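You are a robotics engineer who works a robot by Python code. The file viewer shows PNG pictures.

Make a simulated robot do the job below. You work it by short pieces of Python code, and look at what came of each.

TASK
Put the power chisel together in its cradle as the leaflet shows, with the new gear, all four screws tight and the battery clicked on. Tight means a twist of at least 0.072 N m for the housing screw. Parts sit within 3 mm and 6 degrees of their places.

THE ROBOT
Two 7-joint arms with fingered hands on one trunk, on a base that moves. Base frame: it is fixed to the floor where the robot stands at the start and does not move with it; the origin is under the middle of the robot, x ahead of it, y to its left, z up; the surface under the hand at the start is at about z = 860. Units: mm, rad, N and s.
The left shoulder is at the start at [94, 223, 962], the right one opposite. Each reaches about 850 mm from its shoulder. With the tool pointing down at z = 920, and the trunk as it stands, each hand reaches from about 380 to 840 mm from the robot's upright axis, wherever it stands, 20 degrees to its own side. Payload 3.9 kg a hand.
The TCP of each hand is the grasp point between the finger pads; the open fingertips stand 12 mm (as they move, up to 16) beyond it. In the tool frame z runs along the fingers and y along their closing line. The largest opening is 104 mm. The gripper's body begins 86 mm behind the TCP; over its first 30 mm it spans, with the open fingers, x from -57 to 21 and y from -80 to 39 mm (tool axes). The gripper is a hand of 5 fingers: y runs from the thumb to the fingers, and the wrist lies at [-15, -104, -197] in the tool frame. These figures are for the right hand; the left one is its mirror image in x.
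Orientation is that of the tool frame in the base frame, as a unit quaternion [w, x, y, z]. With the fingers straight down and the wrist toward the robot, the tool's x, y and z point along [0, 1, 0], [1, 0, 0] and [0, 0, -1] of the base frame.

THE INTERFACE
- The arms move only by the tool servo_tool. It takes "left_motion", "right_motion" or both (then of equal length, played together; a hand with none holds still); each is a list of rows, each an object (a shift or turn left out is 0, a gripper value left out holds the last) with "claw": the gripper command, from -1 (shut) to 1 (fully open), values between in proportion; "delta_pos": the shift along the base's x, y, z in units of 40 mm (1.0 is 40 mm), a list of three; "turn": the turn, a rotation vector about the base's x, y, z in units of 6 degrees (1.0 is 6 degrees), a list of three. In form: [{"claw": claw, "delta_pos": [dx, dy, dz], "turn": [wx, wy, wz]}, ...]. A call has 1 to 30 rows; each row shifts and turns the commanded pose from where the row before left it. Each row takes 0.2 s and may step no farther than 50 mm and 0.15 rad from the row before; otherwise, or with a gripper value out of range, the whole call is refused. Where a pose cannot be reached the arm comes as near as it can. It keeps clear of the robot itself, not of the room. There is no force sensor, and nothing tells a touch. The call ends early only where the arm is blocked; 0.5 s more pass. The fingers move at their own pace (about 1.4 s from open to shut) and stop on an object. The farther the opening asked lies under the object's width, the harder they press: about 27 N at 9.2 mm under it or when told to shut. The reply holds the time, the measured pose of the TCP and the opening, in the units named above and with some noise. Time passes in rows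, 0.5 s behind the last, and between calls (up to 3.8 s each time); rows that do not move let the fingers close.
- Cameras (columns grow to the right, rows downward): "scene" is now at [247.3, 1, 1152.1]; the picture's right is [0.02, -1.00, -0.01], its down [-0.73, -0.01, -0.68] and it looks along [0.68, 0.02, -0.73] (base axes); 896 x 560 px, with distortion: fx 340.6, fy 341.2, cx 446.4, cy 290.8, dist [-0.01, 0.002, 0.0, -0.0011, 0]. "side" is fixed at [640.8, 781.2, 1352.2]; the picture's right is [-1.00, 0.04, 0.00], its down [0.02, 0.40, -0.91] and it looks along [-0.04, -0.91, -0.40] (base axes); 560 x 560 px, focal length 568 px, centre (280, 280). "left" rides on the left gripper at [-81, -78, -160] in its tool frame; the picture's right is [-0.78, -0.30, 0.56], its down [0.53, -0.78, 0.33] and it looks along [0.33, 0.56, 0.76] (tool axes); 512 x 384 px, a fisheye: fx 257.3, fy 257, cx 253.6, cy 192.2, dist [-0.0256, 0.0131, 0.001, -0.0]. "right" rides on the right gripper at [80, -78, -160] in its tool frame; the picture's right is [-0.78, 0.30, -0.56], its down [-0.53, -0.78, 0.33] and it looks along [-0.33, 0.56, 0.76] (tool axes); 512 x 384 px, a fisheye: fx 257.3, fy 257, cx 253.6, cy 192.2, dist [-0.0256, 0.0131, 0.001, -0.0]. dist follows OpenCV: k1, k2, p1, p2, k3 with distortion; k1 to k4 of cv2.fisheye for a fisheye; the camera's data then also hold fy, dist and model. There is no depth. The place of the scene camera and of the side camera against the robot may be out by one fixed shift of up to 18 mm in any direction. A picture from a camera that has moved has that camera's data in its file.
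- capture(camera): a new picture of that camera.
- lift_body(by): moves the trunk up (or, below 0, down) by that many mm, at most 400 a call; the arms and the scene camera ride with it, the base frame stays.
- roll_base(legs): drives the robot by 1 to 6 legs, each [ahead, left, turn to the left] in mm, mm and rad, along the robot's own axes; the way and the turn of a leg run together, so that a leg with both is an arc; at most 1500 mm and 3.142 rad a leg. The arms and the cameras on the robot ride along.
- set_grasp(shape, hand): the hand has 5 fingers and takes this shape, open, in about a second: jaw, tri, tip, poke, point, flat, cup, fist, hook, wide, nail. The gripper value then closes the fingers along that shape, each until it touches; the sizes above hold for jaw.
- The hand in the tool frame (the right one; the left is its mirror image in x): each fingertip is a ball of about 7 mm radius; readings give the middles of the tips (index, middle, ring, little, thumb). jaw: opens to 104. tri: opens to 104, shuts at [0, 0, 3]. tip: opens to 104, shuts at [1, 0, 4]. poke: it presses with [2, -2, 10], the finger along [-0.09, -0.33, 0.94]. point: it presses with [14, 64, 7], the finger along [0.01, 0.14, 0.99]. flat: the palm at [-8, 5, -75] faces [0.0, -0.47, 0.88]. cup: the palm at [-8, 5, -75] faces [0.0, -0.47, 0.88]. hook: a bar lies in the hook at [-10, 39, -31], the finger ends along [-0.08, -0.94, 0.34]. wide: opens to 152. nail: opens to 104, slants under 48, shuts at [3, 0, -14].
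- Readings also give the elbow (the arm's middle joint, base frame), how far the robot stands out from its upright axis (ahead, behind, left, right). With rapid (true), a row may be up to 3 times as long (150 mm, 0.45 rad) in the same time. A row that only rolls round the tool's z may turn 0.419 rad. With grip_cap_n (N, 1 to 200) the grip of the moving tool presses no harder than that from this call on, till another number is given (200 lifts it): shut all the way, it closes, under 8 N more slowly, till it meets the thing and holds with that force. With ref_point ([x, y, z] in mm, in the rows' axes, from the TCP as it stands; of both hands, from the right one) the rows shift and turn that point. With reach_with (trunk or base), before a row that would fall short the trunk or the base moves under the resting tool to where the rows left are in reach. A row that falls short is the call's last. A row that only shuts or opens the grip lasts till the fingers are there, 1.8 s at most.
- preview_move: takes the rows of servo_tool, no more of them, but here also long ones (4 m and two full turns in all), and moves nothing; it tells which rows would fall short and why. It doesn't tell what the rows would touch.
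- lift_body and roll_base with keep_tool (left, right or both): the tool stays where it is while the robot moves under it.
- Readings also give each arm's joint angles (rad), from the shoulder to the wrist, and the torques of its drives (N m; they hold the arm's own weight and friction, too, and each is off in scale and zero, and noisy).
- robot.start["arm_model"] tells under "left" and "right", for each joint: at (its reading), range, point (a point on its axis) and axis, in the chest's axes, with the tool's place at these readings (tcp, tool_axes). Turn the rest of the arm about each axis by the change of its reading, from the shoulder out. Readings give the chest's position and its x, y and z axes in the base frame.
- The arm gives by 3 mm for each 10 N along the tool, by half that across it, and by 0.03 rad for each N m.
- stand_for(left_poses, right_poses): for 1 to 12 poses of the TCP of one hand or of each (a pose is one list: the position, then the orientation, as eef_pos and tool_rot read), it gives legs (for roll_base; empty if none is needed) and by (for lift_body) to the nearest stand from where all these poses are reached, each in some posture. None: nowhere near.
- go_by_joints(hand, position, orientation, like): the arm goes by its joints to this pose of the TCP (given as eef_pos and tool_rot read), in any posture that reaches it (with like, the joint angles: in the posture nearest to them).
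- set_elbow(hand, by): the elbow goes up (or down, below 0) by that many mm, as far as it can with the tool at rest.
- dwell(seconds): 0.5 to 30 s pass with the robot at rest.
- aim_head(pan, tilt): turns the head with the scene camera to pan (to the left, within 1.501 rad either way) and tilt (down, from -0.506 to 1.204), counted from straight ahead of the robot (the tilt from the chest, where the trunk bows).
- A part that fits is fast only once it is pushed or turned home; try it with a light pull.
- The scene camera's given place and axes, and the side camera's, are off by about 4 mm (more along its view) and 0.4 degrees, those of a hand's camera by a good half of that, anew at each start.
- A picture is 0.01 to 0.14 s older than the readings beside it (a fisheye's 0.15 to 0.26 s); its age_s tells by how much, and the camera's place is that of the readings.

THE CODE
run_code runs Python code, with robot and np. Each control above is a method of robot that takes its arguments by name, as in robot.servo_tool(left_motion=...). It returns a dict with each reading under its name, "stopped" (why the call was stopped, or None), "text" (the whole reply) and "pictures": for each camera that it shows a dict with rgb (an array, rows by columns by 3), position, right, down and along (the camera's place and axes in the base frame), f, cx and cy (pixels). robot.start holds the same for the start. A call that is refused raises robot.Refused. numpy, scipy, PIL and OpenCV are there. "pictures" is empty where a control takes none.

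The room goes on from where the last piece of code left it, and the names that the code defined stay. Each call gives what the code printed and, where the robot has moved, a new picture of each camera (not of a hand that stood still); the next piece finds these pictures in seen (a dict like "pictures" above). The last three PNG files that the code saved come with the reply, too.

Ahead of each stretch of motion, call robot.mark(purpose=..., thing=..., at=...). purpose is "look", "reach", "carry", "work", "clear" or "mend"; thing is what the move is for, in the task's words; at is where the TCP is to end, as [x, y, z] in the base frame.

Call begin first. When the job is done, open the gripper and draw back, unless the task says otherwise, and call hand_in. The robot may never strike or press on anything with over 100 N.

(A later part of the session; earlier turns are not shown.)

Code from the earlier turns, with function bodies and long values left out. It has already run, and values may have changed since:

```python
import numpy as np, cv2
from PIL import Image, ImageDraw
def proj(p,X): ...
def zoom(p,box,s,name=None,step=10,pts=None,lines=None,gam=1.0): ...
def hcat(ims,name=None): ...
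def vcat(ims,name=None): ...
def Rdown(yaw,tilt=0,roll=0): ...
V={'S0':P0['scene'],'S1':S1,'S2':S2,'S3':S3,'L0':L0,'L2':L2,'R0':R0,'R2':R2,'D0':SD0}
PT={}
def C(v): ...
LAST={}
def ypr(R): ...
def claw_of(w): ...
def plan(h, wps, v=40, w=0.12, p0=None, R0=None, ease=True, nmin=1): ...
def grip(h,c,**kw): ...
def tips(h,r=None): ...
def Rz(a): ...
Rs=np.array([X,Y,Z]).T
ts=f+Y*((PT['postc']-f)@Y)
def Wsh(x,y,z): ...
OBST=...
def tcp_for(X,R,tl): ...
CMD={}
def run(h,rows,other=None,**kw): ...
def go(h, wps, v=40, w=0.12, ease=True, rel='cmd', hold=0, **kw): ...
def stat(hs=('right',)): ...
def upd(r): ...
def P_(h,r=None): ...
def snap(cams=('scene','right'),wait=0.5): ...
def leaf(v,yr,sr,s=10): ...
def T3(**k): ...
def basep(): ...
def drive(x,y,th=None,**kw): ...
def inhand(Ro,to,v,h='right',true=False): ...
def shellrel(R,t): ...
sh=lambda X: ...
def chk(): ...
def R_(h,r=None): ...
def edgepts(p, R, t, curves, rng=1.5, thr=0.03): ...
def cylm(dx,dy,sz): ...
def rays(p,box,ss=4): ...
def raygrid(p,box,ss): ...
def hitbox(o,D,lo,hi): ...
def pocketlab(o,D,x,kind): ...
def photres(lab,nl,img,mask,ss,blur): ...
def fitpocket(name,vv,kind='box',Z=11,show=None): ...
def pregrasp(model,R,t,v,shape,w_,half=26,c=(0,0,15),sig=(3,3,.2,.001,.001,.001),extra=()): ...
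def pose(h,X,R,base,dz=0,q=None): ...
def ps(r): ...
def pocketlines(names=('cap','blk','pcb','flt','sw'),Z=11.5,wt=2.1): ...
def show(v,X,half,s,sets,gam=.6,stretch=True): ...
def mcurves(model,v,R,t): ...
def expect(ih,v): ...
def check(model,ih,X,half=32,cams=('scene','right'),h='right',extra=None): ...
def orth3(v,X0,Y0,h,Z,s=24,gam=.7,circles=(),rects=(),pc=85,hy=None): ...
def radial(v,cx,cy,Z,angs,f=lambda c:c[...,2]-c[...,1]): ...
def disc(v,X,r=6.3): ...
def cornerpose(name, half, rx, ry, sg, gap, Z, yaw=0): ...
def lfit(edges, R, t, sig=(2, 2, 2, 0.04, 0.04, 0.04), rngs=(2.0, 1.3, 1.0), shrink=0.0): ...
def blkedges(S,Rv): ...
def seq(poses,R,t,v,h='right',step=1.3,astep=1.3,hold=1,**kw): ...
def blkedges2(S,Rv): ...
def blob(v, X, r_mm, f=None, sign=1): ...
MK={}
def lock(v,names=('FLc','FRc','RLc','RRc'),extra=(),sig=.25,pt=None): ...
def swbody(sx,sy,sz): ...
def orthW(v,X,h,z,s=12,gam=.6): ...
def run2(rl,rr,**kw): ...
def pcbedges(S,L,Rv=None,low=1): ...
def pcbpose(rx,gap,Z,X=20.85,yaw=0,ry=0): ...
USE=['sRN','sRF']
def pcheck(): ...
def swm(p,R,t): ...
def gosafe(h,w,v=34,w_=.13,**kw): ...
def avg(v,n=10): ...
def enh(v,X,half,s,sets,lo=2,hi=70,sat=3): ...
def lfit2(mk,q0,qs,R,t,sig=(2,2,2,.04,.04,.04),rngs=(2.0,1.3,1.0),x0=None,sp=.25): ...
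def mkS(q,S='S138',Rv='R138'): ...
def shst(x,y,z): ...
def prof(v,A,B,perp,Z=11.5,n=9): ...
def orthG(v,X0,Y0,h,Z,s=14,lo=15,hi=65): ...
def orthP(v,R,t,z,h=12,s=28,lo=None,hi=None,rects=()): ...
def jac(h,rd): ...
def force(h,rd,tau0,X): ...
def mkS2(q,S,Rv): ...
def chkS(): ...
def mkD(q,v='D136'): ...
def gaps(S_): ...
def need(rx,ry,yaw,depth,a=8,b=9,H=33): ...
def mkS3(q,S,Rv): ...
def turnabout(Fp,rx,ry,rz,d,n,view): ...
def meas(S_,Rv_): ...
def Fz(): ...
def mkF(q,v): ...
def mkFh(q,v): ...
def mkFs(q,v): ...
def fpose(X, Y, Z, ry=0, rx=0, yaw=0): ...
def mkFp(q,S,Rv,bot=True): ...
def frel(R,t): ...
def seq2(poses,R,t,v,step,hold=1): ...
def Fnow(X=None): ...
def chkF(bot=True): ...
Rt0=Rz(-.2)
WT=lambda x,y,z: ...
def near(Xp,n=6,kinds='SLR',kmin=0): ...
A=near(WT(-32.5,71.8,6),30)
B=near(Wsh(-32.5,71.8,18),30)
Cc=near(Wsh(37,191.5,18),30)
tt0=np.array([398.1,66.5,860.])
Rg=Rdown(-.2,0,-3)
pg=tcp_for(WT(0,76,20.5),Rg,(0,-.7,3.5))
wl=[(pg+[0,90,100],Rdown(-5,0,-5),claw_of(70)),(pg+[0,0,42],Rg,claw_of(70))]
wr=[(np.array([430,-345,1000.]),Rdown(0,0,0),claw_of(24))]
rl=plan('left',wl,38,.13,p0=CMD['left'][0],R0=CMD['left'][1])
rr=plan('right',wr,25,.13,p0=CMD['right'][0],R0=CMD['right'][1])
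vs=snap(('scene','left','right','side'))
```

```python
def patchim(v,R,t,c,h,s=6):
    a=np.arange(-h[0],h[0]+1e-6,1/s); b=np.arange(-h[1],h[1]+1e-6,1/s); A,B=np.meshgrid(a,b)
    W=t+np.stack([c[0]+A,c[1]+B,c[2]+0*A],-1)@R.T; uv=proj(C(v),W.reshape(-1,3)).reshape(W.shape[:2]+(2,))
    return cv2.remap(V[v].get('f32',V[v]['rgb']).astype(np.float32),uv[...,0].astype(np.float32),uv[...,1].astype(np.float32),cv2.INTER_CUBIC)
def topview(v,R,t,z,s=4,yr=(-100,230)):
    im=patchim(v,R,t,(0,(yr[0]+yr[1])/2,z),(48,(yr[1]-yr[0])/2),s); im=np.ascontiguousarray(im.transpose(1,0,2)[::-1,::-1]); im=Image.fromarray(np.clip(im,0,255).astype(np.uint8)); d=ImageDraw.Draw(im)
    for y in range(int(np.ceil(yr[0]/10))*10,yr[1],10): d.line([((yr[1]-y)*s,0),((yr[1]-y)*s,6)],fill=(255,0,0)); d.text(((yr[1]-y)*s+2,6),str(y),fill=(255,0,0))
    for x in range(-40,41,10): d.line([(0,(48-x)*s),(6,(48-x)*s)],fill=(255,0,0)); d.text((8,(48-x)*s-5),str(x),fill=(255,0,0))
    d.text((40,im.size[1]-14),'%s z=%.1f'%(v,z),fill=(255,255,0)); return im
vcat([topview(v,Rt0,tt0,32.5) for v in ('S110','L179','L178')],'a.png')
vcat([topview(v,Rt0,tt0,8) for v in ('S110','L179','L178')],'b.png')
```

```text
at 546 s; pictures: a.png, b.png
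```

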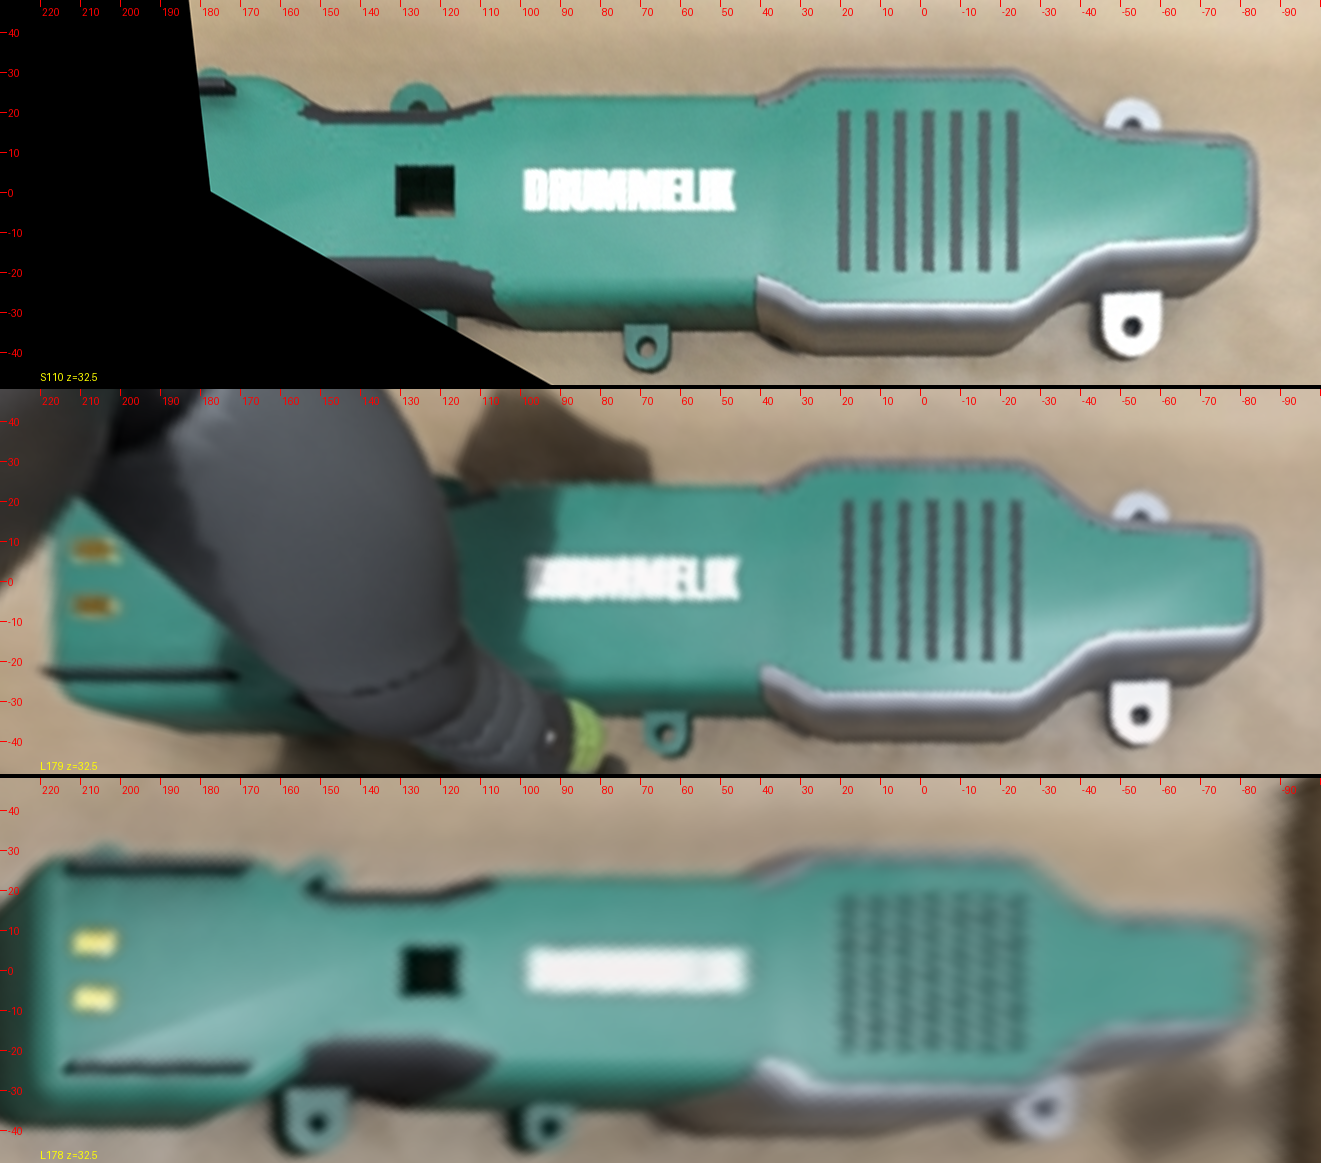

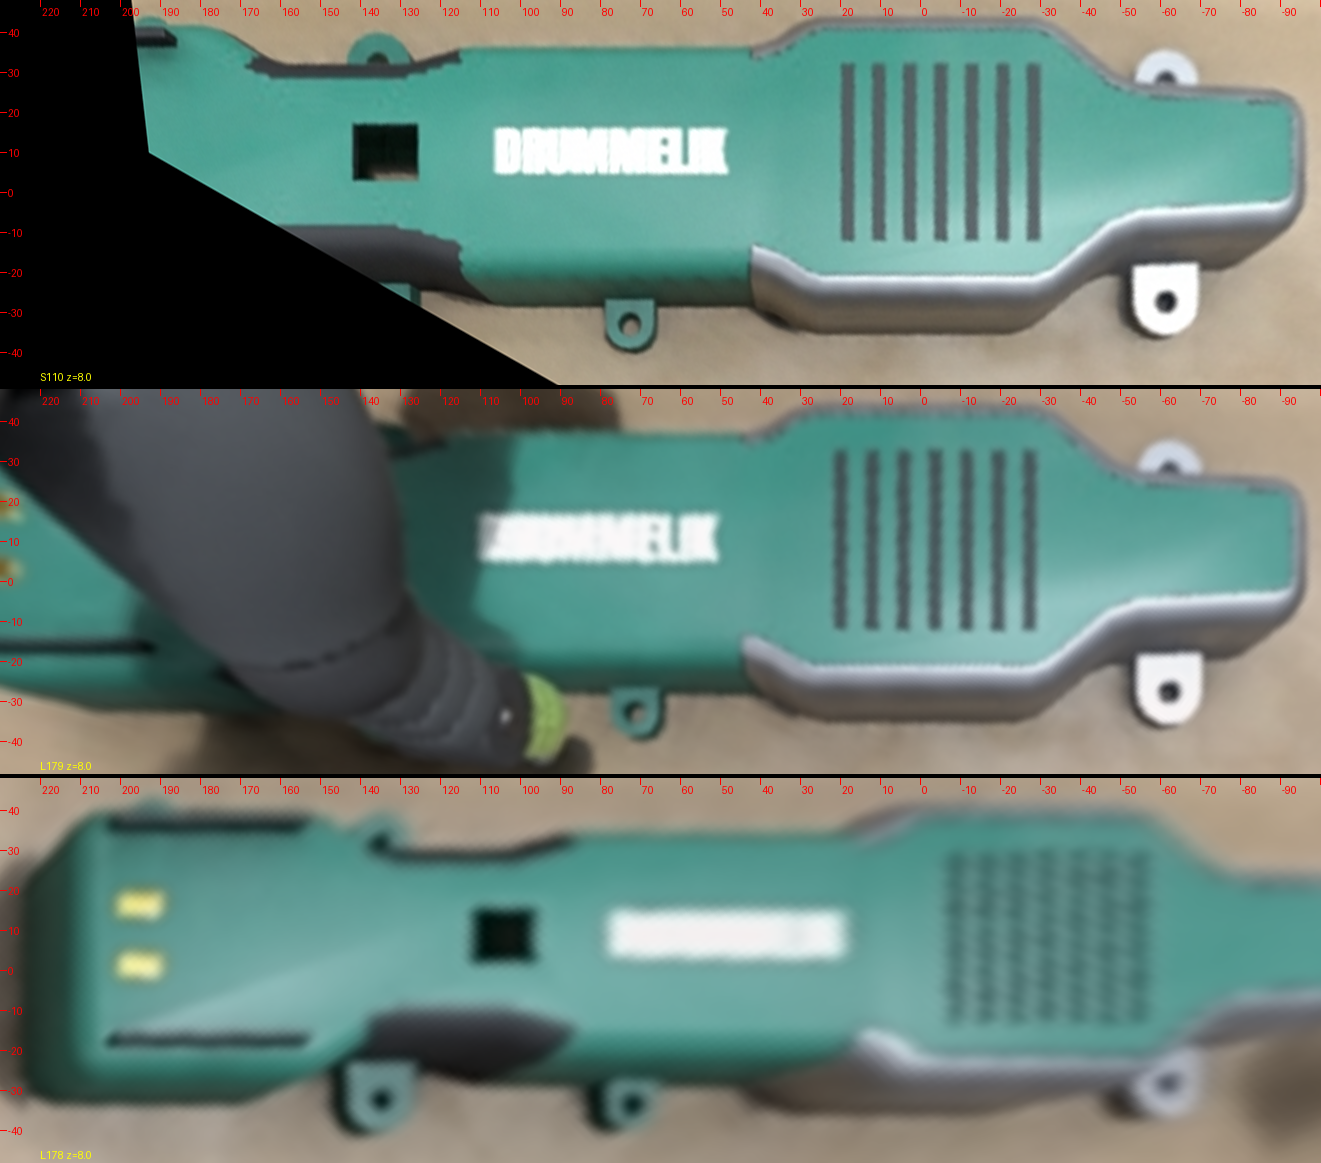

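```python
import inspect
chk()
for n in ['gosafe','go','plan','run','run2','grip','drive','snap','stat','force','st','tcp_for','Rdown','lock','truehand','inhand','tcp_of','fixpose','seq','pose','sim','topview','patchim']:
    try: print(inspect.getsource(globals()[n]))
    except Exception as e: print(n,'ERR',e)
stat(['left','right'])
```

```text
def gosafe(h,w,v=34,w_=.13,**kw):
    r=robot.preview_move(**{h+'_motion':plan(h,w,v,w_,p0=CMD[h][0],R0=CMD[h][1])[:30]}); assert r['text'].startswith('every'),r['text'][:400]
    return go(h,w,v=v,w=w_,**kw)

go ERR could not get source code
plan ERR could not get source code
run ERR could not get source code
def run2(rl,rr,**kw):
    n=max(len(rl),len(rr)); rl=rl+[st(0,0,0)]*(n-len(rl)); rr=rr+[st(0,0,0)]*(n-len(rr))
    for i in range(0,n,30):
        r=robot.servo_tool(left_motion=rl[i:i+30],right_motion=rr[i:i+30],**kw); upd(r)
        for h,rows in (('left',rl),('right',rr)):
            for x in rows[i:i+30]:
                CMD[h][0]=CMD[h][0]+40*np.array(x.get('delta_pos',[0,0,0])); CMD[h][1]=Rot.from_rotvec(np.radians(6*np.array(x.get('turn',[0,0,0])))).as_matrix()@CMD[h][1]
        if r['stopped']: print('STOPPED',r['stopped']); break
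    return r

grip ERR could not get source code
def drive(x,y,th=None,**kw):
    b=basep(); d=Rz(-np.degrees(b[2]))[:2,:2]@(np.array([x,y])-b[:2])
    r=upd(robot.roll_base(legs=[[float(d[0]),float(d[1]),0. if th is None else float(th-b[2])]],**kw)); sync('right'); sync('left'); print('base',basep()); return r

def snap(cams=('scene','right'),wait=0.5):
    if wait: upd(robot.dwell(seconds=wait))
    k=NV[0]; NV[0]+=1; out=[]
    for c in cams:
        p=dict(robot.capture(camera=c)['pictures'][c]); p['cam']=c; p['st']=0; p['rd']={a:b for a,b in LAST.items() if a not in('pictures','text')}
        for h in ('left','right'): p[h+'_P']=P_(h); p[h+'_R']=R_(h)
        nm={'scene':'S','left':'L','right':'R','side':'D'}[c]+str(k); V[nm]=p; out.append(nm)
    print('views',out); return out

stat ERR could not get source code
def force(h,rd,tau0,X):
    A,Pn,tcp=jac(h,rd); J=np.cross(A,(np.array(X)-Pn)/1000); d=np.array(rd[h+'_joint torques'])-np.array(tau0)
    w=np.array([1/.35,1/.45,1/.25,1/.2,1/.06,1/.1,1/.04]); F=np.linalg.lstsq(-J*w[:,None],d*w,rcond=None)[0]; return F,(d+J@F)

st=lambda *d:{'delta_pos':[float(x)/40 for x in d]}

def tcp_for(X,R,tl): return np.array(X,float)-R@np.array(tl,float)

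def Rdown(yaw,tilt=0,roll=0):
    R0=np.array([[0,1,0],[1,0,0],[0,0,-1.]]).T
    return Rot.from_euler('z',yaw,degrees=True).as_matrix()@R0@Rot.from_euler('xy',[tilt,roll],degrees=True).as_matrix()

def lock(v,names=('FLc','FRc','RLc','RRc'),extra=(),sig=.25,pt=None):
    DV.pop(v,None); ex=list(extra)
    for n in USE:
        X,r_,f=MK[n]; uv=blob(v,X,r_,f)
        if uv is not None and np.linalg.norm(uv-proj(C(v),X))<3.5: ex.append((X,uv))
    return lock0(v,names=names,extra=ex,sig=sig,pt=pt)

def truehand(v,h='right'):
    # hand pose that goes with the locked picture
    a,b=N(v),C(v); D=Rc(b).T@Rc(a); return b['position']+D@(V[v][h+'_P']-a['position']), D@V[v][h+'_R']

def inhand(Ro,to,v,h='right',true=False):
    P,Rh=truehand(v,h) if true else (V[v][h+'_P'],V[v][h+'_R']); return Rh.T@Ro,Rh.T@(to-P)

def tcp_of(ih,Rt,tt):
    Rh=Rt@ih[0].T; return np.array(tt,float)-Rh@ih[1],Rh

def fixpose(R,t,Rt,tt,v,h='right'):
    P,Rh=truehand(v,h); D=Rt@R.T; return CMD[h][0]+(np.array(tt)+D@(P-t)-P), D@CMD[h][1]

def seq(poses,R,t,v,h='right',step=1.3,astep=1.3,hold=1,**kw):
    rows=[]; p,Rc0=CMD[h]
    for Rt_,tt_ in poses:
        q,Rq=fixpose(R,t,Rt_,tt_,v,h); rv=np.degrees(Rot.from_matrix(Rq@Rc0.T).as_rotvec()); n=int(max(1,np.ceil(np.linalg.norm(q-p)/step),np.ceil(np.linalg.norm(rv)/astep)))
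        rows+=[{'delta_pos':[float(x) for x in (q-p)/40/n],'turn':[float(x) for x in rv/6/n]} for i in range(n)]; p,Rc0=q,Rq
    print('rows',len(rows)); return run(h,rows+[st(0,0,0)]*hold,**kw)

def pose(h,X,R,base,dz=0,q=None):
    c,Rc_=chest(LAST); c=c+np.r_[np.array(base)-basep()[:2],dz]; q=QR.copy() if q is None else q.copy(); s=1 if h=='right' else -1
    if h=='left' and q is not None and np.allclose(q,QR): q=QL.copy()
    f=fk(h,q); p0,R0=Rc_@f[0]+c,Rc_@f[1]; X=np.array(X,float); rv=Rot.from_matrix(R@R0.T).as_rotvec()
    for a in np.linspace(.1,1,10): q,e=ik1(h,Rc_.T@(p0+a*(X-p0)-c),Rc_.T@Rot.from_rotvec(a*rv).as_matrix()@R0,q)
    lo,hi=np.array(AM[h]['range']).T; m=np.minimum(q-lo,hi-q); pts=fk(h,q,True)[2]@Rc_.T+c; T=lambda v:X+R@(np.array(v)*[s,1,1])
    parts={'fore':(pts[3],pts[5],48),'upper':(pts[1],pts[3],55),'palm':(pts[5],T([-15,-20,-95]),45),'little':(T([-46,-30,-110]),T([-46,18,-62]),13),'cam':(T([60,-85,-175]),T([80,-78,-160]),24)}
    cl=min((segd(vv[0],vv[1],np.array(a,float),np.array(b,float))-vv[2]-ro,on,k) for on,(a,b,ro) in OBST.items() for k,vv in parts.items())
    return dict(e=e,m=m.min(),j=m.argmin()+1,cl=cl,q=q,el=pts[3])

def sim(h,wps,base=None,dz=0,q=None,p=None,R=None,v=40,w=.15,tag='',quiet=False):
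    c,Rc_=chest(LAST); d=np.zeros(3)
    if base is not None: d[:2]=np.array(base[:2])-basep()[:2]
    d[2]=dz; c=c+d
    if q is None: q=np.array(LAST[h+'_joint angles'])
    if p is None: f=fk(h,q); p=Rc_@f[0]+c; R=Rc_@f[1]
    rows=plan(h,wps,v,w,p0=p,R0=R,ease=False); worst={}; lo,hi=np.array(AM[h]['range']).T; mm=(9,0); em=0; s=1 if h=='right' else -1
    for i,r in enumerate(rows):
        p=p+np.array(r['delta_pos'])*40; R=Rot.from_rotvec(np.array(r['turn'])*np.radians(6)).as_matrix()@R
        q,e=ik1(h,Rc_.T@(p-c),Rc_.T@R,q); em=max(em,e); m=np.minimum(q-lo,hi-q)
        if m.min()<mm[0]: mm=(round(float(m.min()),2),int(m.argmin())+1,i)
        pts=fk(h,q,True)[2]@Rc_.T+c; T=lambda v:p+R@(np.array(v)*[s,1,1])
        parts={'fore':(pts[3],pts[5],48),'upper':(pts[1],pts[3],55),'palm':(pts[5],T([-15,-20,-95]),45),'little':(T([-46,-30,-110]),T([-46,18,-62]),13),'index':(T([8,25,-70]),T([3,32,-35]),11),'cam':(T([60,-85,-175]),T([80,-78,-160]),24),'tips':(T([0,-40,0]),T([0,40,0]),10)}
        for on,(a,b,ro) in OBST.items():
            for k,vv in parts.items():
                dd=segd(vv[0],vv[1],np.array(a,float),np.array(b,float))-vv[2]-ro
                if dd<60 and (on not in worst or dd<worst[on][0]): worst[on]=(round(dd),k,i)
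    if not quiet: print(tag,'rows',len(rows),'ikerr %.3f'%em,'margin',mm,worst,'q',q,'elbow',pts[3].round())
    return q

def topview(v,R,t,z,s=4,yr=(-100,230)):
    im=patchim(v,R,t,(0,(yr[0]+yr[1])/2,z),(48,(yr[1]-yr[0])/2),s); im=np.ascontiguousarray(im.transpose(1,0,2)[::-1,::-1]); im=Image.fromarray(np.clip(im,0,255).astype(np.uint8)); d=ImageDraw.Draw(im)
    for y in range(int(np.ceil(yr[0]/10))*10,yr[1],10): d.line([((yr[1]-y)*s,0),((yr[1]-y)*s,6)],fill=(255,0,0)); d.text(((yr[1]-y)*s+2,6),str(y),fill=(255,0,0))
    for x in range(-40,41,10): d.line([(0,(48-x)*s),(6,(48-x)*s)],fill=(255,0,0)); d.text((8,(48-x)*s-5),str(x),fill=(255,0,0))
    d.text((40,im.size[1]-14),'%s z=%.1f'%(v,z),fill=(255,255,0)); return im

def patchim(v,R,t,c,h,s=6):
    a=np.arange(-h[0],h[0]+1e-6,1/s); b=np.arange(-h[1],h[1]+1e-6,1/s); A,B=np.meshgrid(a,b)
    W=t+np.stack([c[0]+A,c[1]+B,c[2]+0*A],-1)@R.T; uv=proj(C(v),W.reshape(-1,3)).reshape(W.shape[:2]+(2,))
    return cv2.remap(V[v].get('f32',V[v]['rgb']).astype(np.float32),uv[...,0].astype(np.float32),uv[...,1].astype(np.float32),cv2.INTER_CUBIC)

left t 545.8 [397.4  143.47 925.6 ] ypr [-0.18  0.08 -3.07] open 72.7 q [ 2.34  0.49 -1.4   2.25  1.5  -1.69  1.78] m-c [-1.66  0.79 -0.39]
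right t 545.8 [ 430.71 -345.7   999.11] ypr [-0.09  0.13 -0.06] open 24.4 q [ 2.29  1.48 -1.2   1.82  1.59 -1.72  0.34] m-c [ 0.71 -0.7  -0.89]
at 546 s; pictures: none, as the robot has not moved
```

```python
from PIL import Image
Image.fromarray(V['S179']['rgb']).save('a.png')
im=hcat([Image.fromarray(V['L179']['rgb']).resize((768,576)),Image.fromarray(V['D179']['rgb'])],'b.png')
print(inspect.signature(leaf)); 
r=leaf('S14',(-205,-625),(-55,-150)) 
print(type(r))
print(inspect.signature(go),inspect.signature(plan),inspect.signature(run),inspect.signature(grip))
```

```text
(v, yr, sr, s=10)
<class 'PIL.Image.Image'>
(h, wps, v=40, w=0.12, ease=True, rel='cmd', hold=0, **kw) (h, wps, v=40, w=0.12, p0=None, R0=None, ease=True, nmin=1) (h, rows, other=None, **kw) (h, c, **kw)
at 546 s; pictures: a.png, b.png
```

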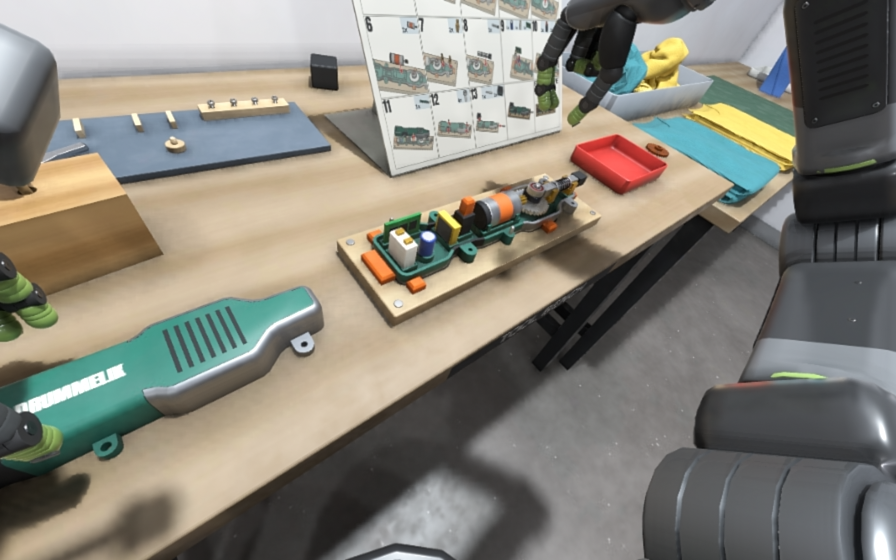

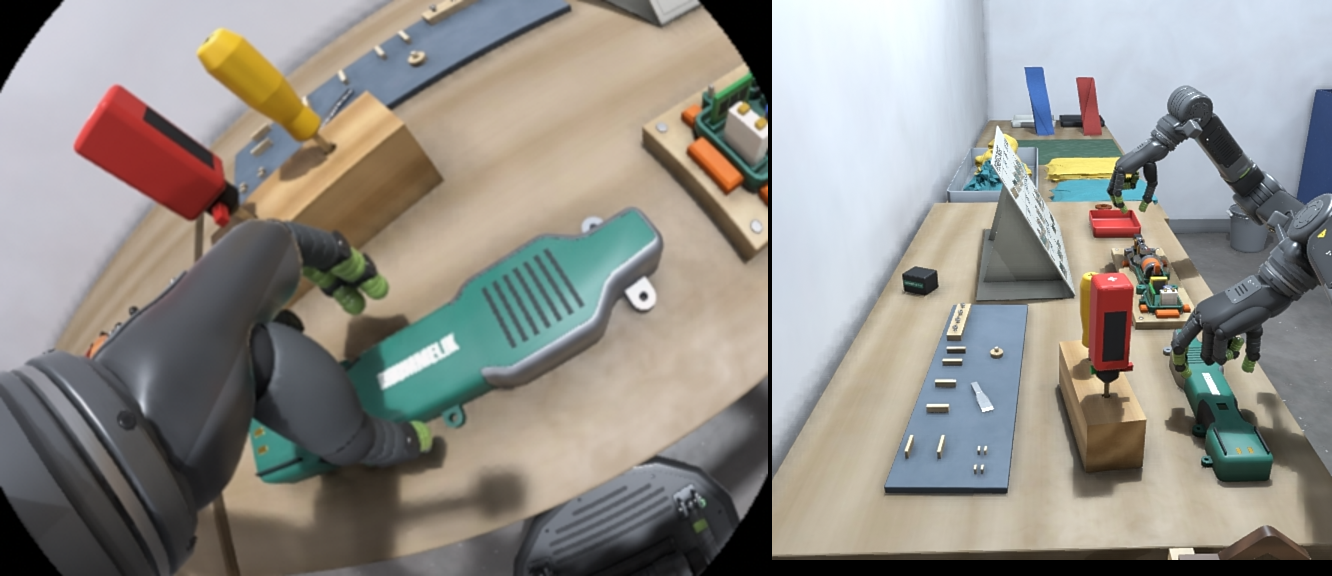

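```python
r=leaf('S14',(-205,-625),(-55,-150),s=4); r.save('a.png'); print(r.size)
print(pg,ypr(Rg), CMD['left'])
print(OBST)
```

```text
(1680, 380)
[399.07 142.68 884.  ] [-0.2  0.  -3. ] [array([399.07, 142.68, 926.  ]), array([[ 0.  ,  1.  , -0.  ],
       [ 1.  , -0.  , -0.05],
       [-0.05,  0.  , -1.  ]])]
{'leafL': ([565, -205, 860], [708, -204, 1122], 0), 'leafB': ([745, -285, 860], [690, -285, 1080], 0), 'leafT': ([708, -204, 1122], [718, -616, 1125], 0), 'ydrv': ([565, 127, 930], [566, 129.6, 1043], 16), 'rdrv': ([553, 207, 965], [553.7, 208.7, 1075], 28), 'block': ([558, 120, 895], [552, 215, 895], 48)}
at 546 s; pictures: a.png
```

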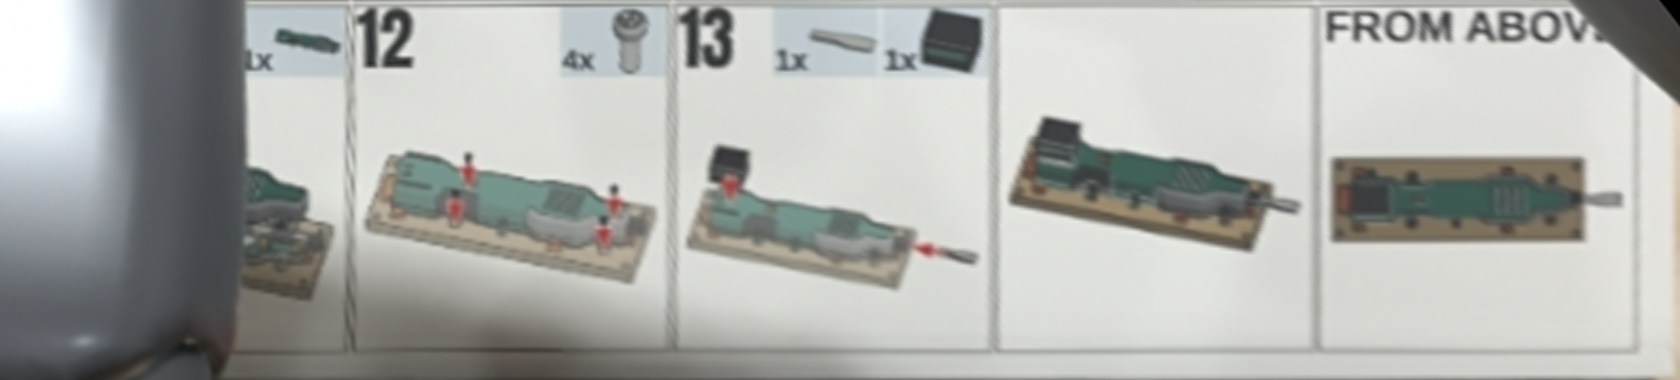

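```python
robot.mark(purpose='reach',thing='top shell',at=[float(x) for x in pg])
gosafe('left',[(pg+[1.5,-0.6,0.3],Rg,None)],v=22)
stat(['left']); TL0=np.array(LAST['left_joint torques'])
grip('left',-1,grip_cap_n=200)
stat(['left']); print(tips('left'))
snap(('scene','left','side'))
```

```text
rows 2 err [-3.26  0.02 -1.28] [-0.12 -0.05  0.14] meas-cmd [-3.26  0.02 -1.28] [-0.12 -0.05  0.14]
left t 546.7 [397.31 142.1  883.01] ypr [-0.06 -0.05 -3.12] open 72.7 q [ 2.27  0.48 -1.47  2.32  1.39 -1.67  1.85] m-c [-3.26  0.02 -1.28]
left t 548.9 [397.36 142.2  882.7 ] ypr [-0.06  0.04 -3.12] open 44.0 q [ 2.27  0.48 -1.47  2.32  1.39 -1.67  1.85] m-c [-3.2   0.12 -1.6 ]
[[429.55 133.58 879.44]
 [429.87 150.24 878.23]
 [389.93 170.08 942.07]
 [389.25 181.82 948.04]
 [365.76 142.43 879.  ]]
views ['S180', 'L180', 'D180']
at 549 s; pictures: scene, left, side
```

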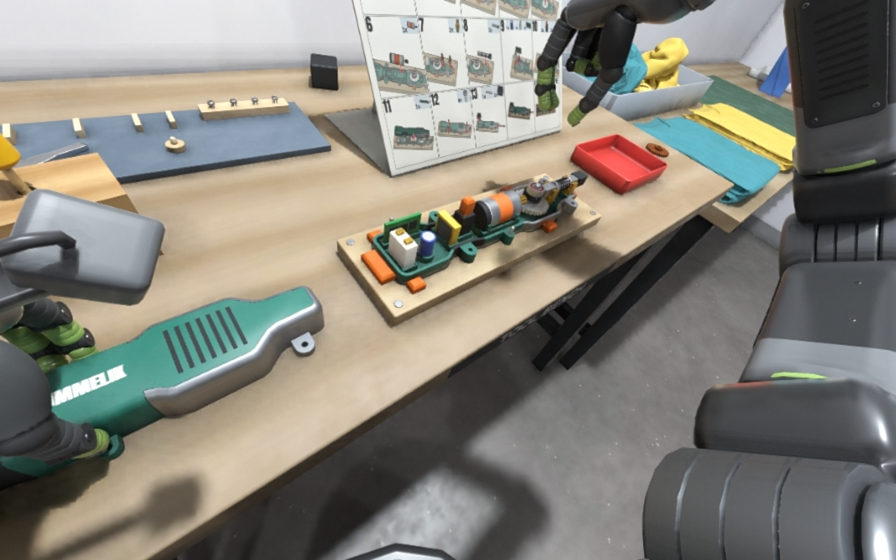

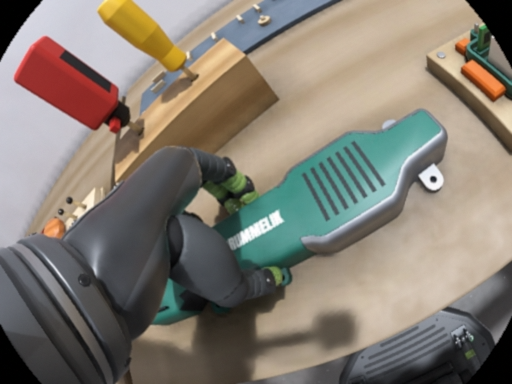

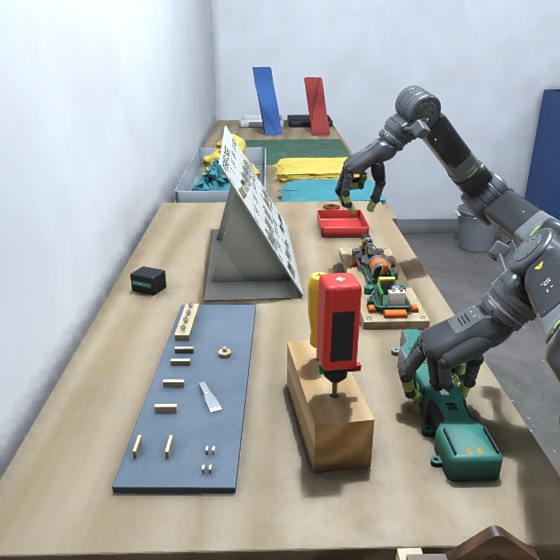

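```python
avg('L180',6); avg('S180',4)
robot.mark(purpose='carry',thing='top shell',at=[403.,-244.,915.])
p=CMD['left'][0].copy()
gosafe('left',[(p+[0,0,10],Rg,None),(p+[0,0,96],Rg,None)],v=16)
stat(['left']); print(tips('left'))
snap(('scene','left','side'))
```

```text
rows 8 err [-1.79  0.75 -0.83] [-0.1   0.08  0.13] meas-cmd [-1.79  0.75 -0.83] [-0.1   0.08  0.13]
left t 551.4 [398.77 142.83 979.47] ypr [-0.07  0.08 -3.1 ] open 43.6 q [ 2.4   0.48 -1.32  2.13  1.59 -1.75  1.68] m-c [-1.79  0.75 -0.83]
[[ 430.96  134.2   976.18]
 [ 431.28  150.86  974.98]
 [ 393.19  171.3  1042.63]
 [ 394.12  183.78 1047.46]
 [ 367.17  143.07  975.79]]
views ['S181', 'L181', 'D181']
at 552 s; pictures: scene, left, side
```

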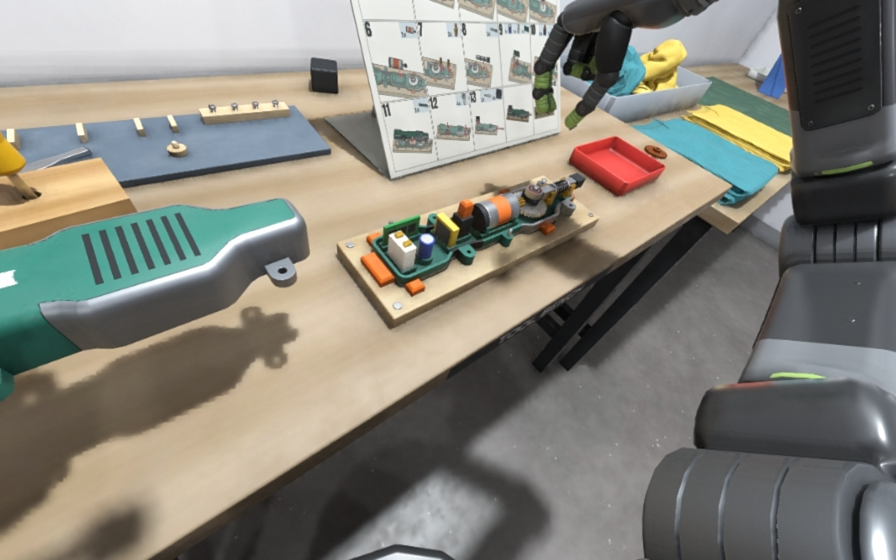

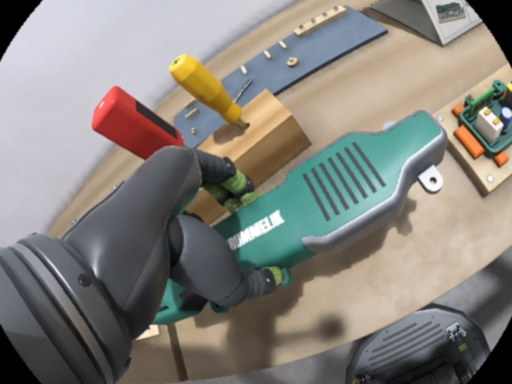

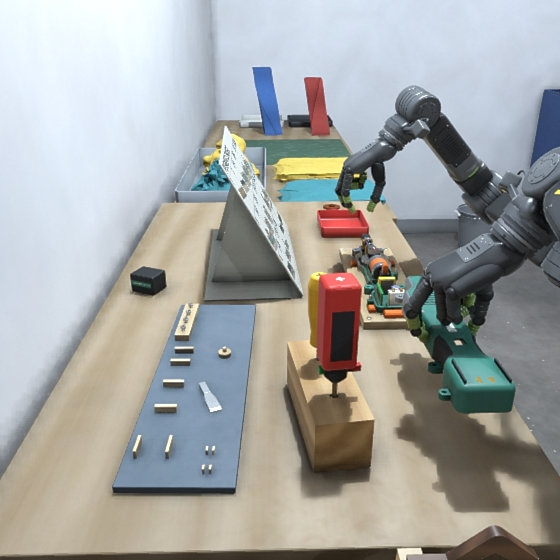

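```python
drive(-8.,-277.5)
upd(robot.aim_head(pan=0.0,tilt=1.0))
stat(['left','right'])
snap(('scene','left','side','right'))
```

```text
base [  -8.3  -273.4    -0.01]
left t 556.1 [ 405.62 -244.59  980.94] ypr [-0.29  0.12 -3.08] open 43.6 q [ 2.4   0.48 -1.32  2.13  1.59 -1.75  1.68] m-c [ 0.12 -3.03  1.18]
right t 556.1 [ 433.07 -732.69 1001.1 ] ypr [-0.3   0.11 -0.17] open 24.4 q [ 2.28  1.49 -1.2   1.83  1.58 -1.71  0.34] m-c [-2.35 -1.19  1.07]
views ['S182', 'L182', 'D182', 'R182']
at 557 s; pictures: scene, right, left, side
```

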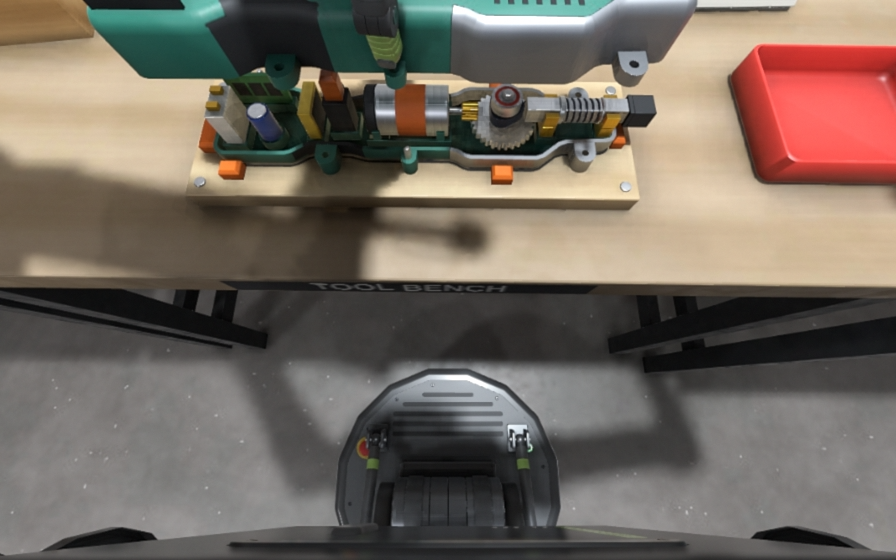

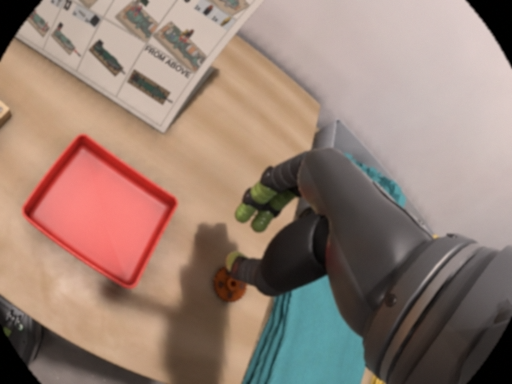

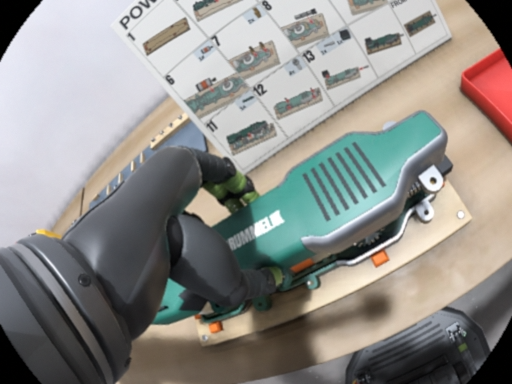

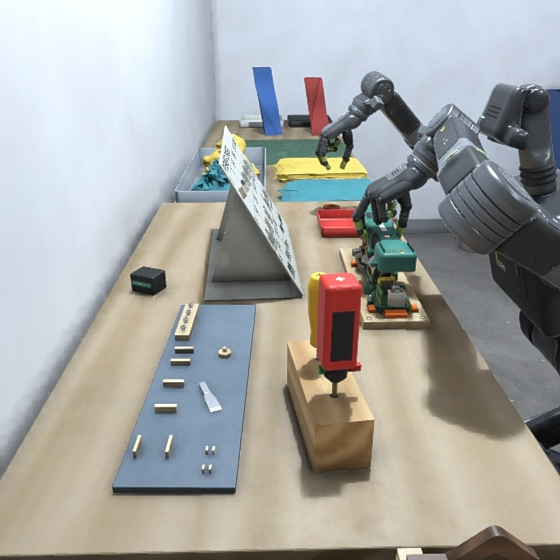

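```python
avg('S182',6); avg('L182',6)
def circ(c,r,n=28): 
    a=np.linspace(0,2*np.pi,n,endpoint=False); return np.stack([c[0]+r*np.cos(a),c[1]+r*np.sin(a),c[2]+0*a],1)
ihT=inhand(Rt0,tt0,'L180',h='left')
def topexp(v): return V[v]['left_R']@ihT[0], V[v]['left_P']+V[v]['left_R']@ihT[1]
Rt,tt=topexp('S182'); print(shellrel(Rt,tt))
SH=[(-27.6,-62),(27.6,-62),(-32,135),(32,135)]; PH=[(-32.5,71.8),(37,191.5)]
def topm(R,t): return [t+circ((x,y,8),2.65)@R.T for x,y in SH]+[t+circ((x,y,8),3)@R.T for x,y in PH]
def botm(): return [ts+circ((x,y,13.8),2.)@Rs.T for x,y in SH]+[ts+circ((x,y,21.5),2.5)@Rs.T for x,y in PH]+[circ(PT[k],3.5) for k in('cA','cB','cC','cD')]
ims=[]
for v in('S182','L182'):
    row=[show(v,X,20,330,[((255,0,255),topm(Rt,tt)),((255,255,0),botm())]) for X in (Wsh(-27.6,-62,14),Wsh(-32.5,71.8,20),Wsh(-32,135,14),tt+Rt@[-27.6,-62,8],tt+Rt@[-32.5,71.8,8])]
    ims.append(hcat(row,'x.png'))
vcat(ims,'a.png')
```

```text
shell xyz [ 3.64 -0.59 80.19] rot xyz deg [0.06 0.08 0.63]
None
at 557 s; pictures: x.png, a.png
```

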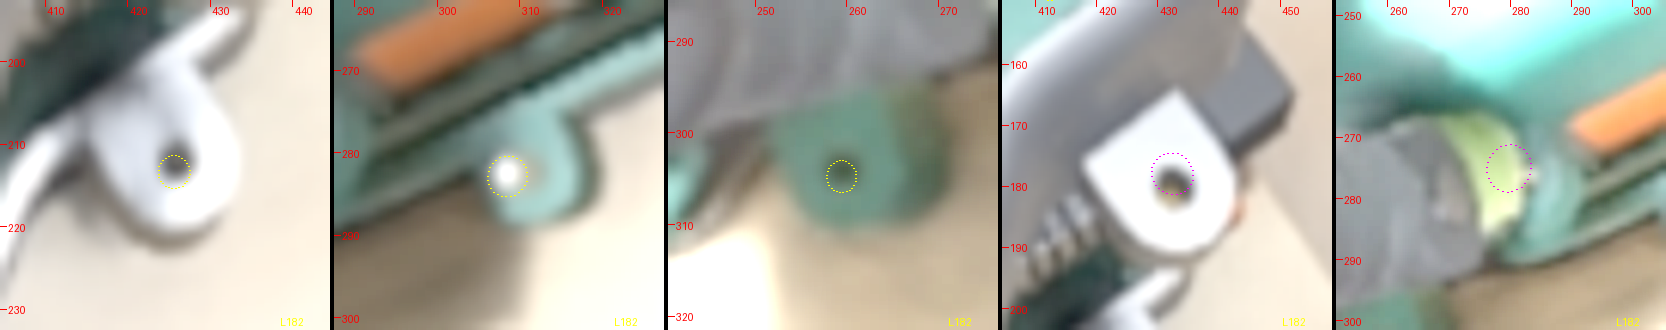

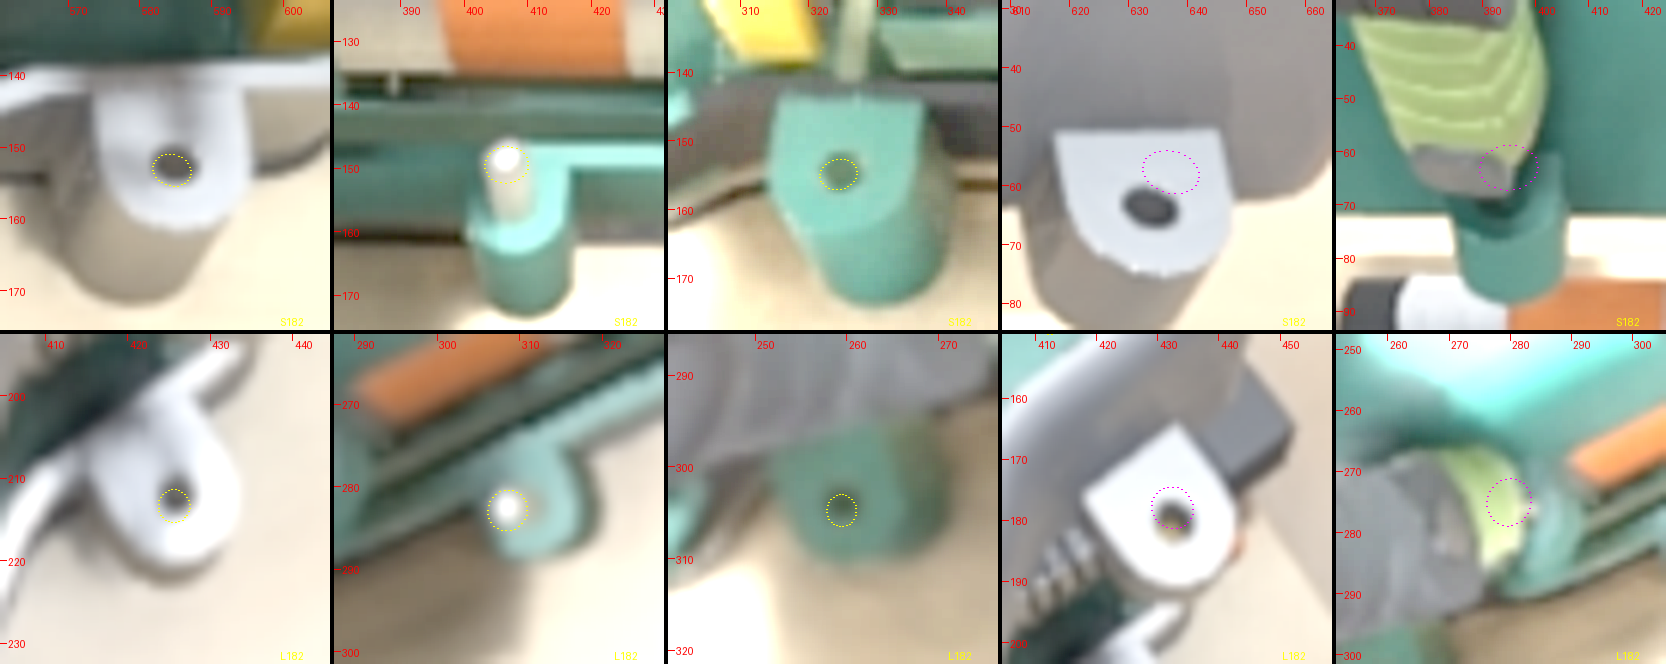

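```python
def darkc(v,uv,r=6):
    a=V[v].get('f32',V[v]['rgb'].astype(np.float32)).mean(2); u,w=int(round(uv[0])),int(round(uv[1])); k=8
    p=cv2.resize(a[w-r:w+r+1,u-r:u+r+1],None,fx=k,fy=k,interpolation=cv2.INTER_CUBIC); c=p[r*k-8:r*k+16,r*k-8:r*k+16].min(); hi=np.percentile(p,75)
    m=(p<(c+hi)/2).astype(np.uint8); n,lab=cv2.connectedComponents(m); l=lab[r*k+4,r*k+4]; yy,xx=np.nonzero(lab==l)
    return np.array([u-r+(xx.mean()+.5)/k-.5,w-r+(yy.mean()+.5)/k-.5]),2*np.sqrt(len(xx)/np.pi)/k
o={}
for v,uv in dict(S180=(303,343),L180=(432,180),S181=(283,270),L181=(432,180),S182=(632,64),L182=(432,180)).items():
    o[v]=darkc(v,uv,8); print(v,o[v])
for k in('180','181','182'):
    X=T3(**{'S'+k:o['S'+k][0],'L'+k:o['L'+k][0]}); X=X[0] if isinstance(X,tuple) else X
    R,t=topexp('S'+k); print(k,X,R.T@(X-t))
for v in('S180','S181','S182','L180','L181','L182'): print(v,C(v)['position'],V[v]['position'],V[v]['left_P'])
print(V['S181']['rd'].keys())
```

```text
S180 (array([304.3 , 343.83]), np.float64(5.732843600559533))
L180 (array([432.91, 178.8 ]), np.float64(6.411065750207369))
S181 (array([282.11, 270.29]), np.float64(7.10856486442072))
L181 (array([432.94, 179.38]), np.float64(5.569139927765606))
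S182 (array([633.75,  63.83]), np.float64(8.191684984245938))
L182 (array([432.82, 179.99]), np.float64(6.233273656940545))
180 [368.9   5.4 870.3] [-28.99 -61.2   10.3 ]
181 [370.    6.8 966. ] [-29.36 -60.64   9.46]
182 [ 377.6 -382.2  962.8] [-27.97 -62.27   4.63]
S180 [ 208.03   44.48 1139.15] [ 202.1   42.6 1150. ] [397.35 142.07 882.67]
S181 [ 205.93   44.48 1142.56] [ 200.    42.6 1153.4] [398.84 142.89 979.32]
S182 [ 203.2  -275.52 1110.58] [ 197.7 -278.7 1121.9] [ 405.63 -244.59  980.95]
L180 [ 317.88   68.53 1045.55] [ 319.    70.4 1046.7] [397.35 142.07 882.67]
L181 [ 319.38   69.23 1142.15] [ 320.5   71.1 1143.3] [398.84 142.89 979.32]
L182 [ 326.07 -317.96 1143.85] [ 327.2 -316.1 1145. ] [ 405.63 -244.59  980.95]
dict_keys(['stopped', 'time', 'left_eef_pos', 'left_tool_rot', 'left_opening', 'left_shape', 'left_fingertips', 'left_joint angles', 'left_joint torques', 'left_elbow', 'right_eef_pos', 'right_tool_rot', 'right_opening', 'right_shape', 'right_fingertips', 'right_joint angles', 'right_joint torques', 'right_elbow', 'trunk travel left (down, up)', 'robot x, y, heading', 'stands out', 'chest position', 'chest axes', 'head pan, tilt'])
at 557 s; pictures: none, as the robot has not moved
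```

```python
def flowpts(va,vb,pts,r=9):
    A=V[va].get('f32',V[va]['rgb']).astype(np.float32).mean(2); B=V[vb].get('f32',V[vb]['rgb']).astype(np.float32).mean(2); out=[]
    for u,w in pts:
        u,w=int(u),int(w); T=A[w-r:w+r+1,u-r:u+r+1]; M=np.array([[1,0,u-r],[0,1,w-r]],np.float32)
        try:
            cc,M=cv2.findTransformECC(T,B,M,cv2.MOTION_TRANSLATION,(3,60,1e-5),None,1); out.append((M[0,2]-(u-r),M[1,2]-(w-r),cc))
        except Exception as e: out.append((np.nan,np.nan,0))
    return np.array(out)
pts=[(432,179),(352,146),(381,183),(308,172),(328,216),(276,217),(255,230),(238,241),(307,243),(205,303),(245,197),(270,275)]
for a,b in(('L180','L181'),('L180','L182')): print(flowpts(a,b,pts,7).round(2).T)
hcat([zoom(C(v),(140,90,470,340),3,'x.png',step=20) or Image.open('x.png').copy() for v in('L180','L182')],'a.png')
zoom(C('S182'),(80,0,720,220),3,'b.png',step=20)
```

```text
[[-0.06  0.54  0.42  0.51  0.39  0.39  0.17 -0.48  0.26 -1.06  0.5  -0.08]
 [ 0.75  0.72  0.79  0.46  0.22  0.16 -0.01  0.31  0.15 -2.52 -0.25  0.11]
 [ 0.97  0.99  0.99  0.98  0.99  0.99  0.99  0.98  1.    0.7   0.96  1.  ]]
[[ -0.1    0.66   0.52   0.55   0.42   0.41   6.35   0.43  -0.05   3.29   0.94   0.82]
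 [  1.23   0.86   0.96   0.39   0.32   0.21  -3.14  -1.08  -0.27 -12.65  -0.53   2.69]
 [  1.     0.99   0.98   0.98   0.99   0.99   0.87   0.62   0.99   0.93   0.85   0.72]]
at 557 s; pictures: x.png, a.png, b.png
```

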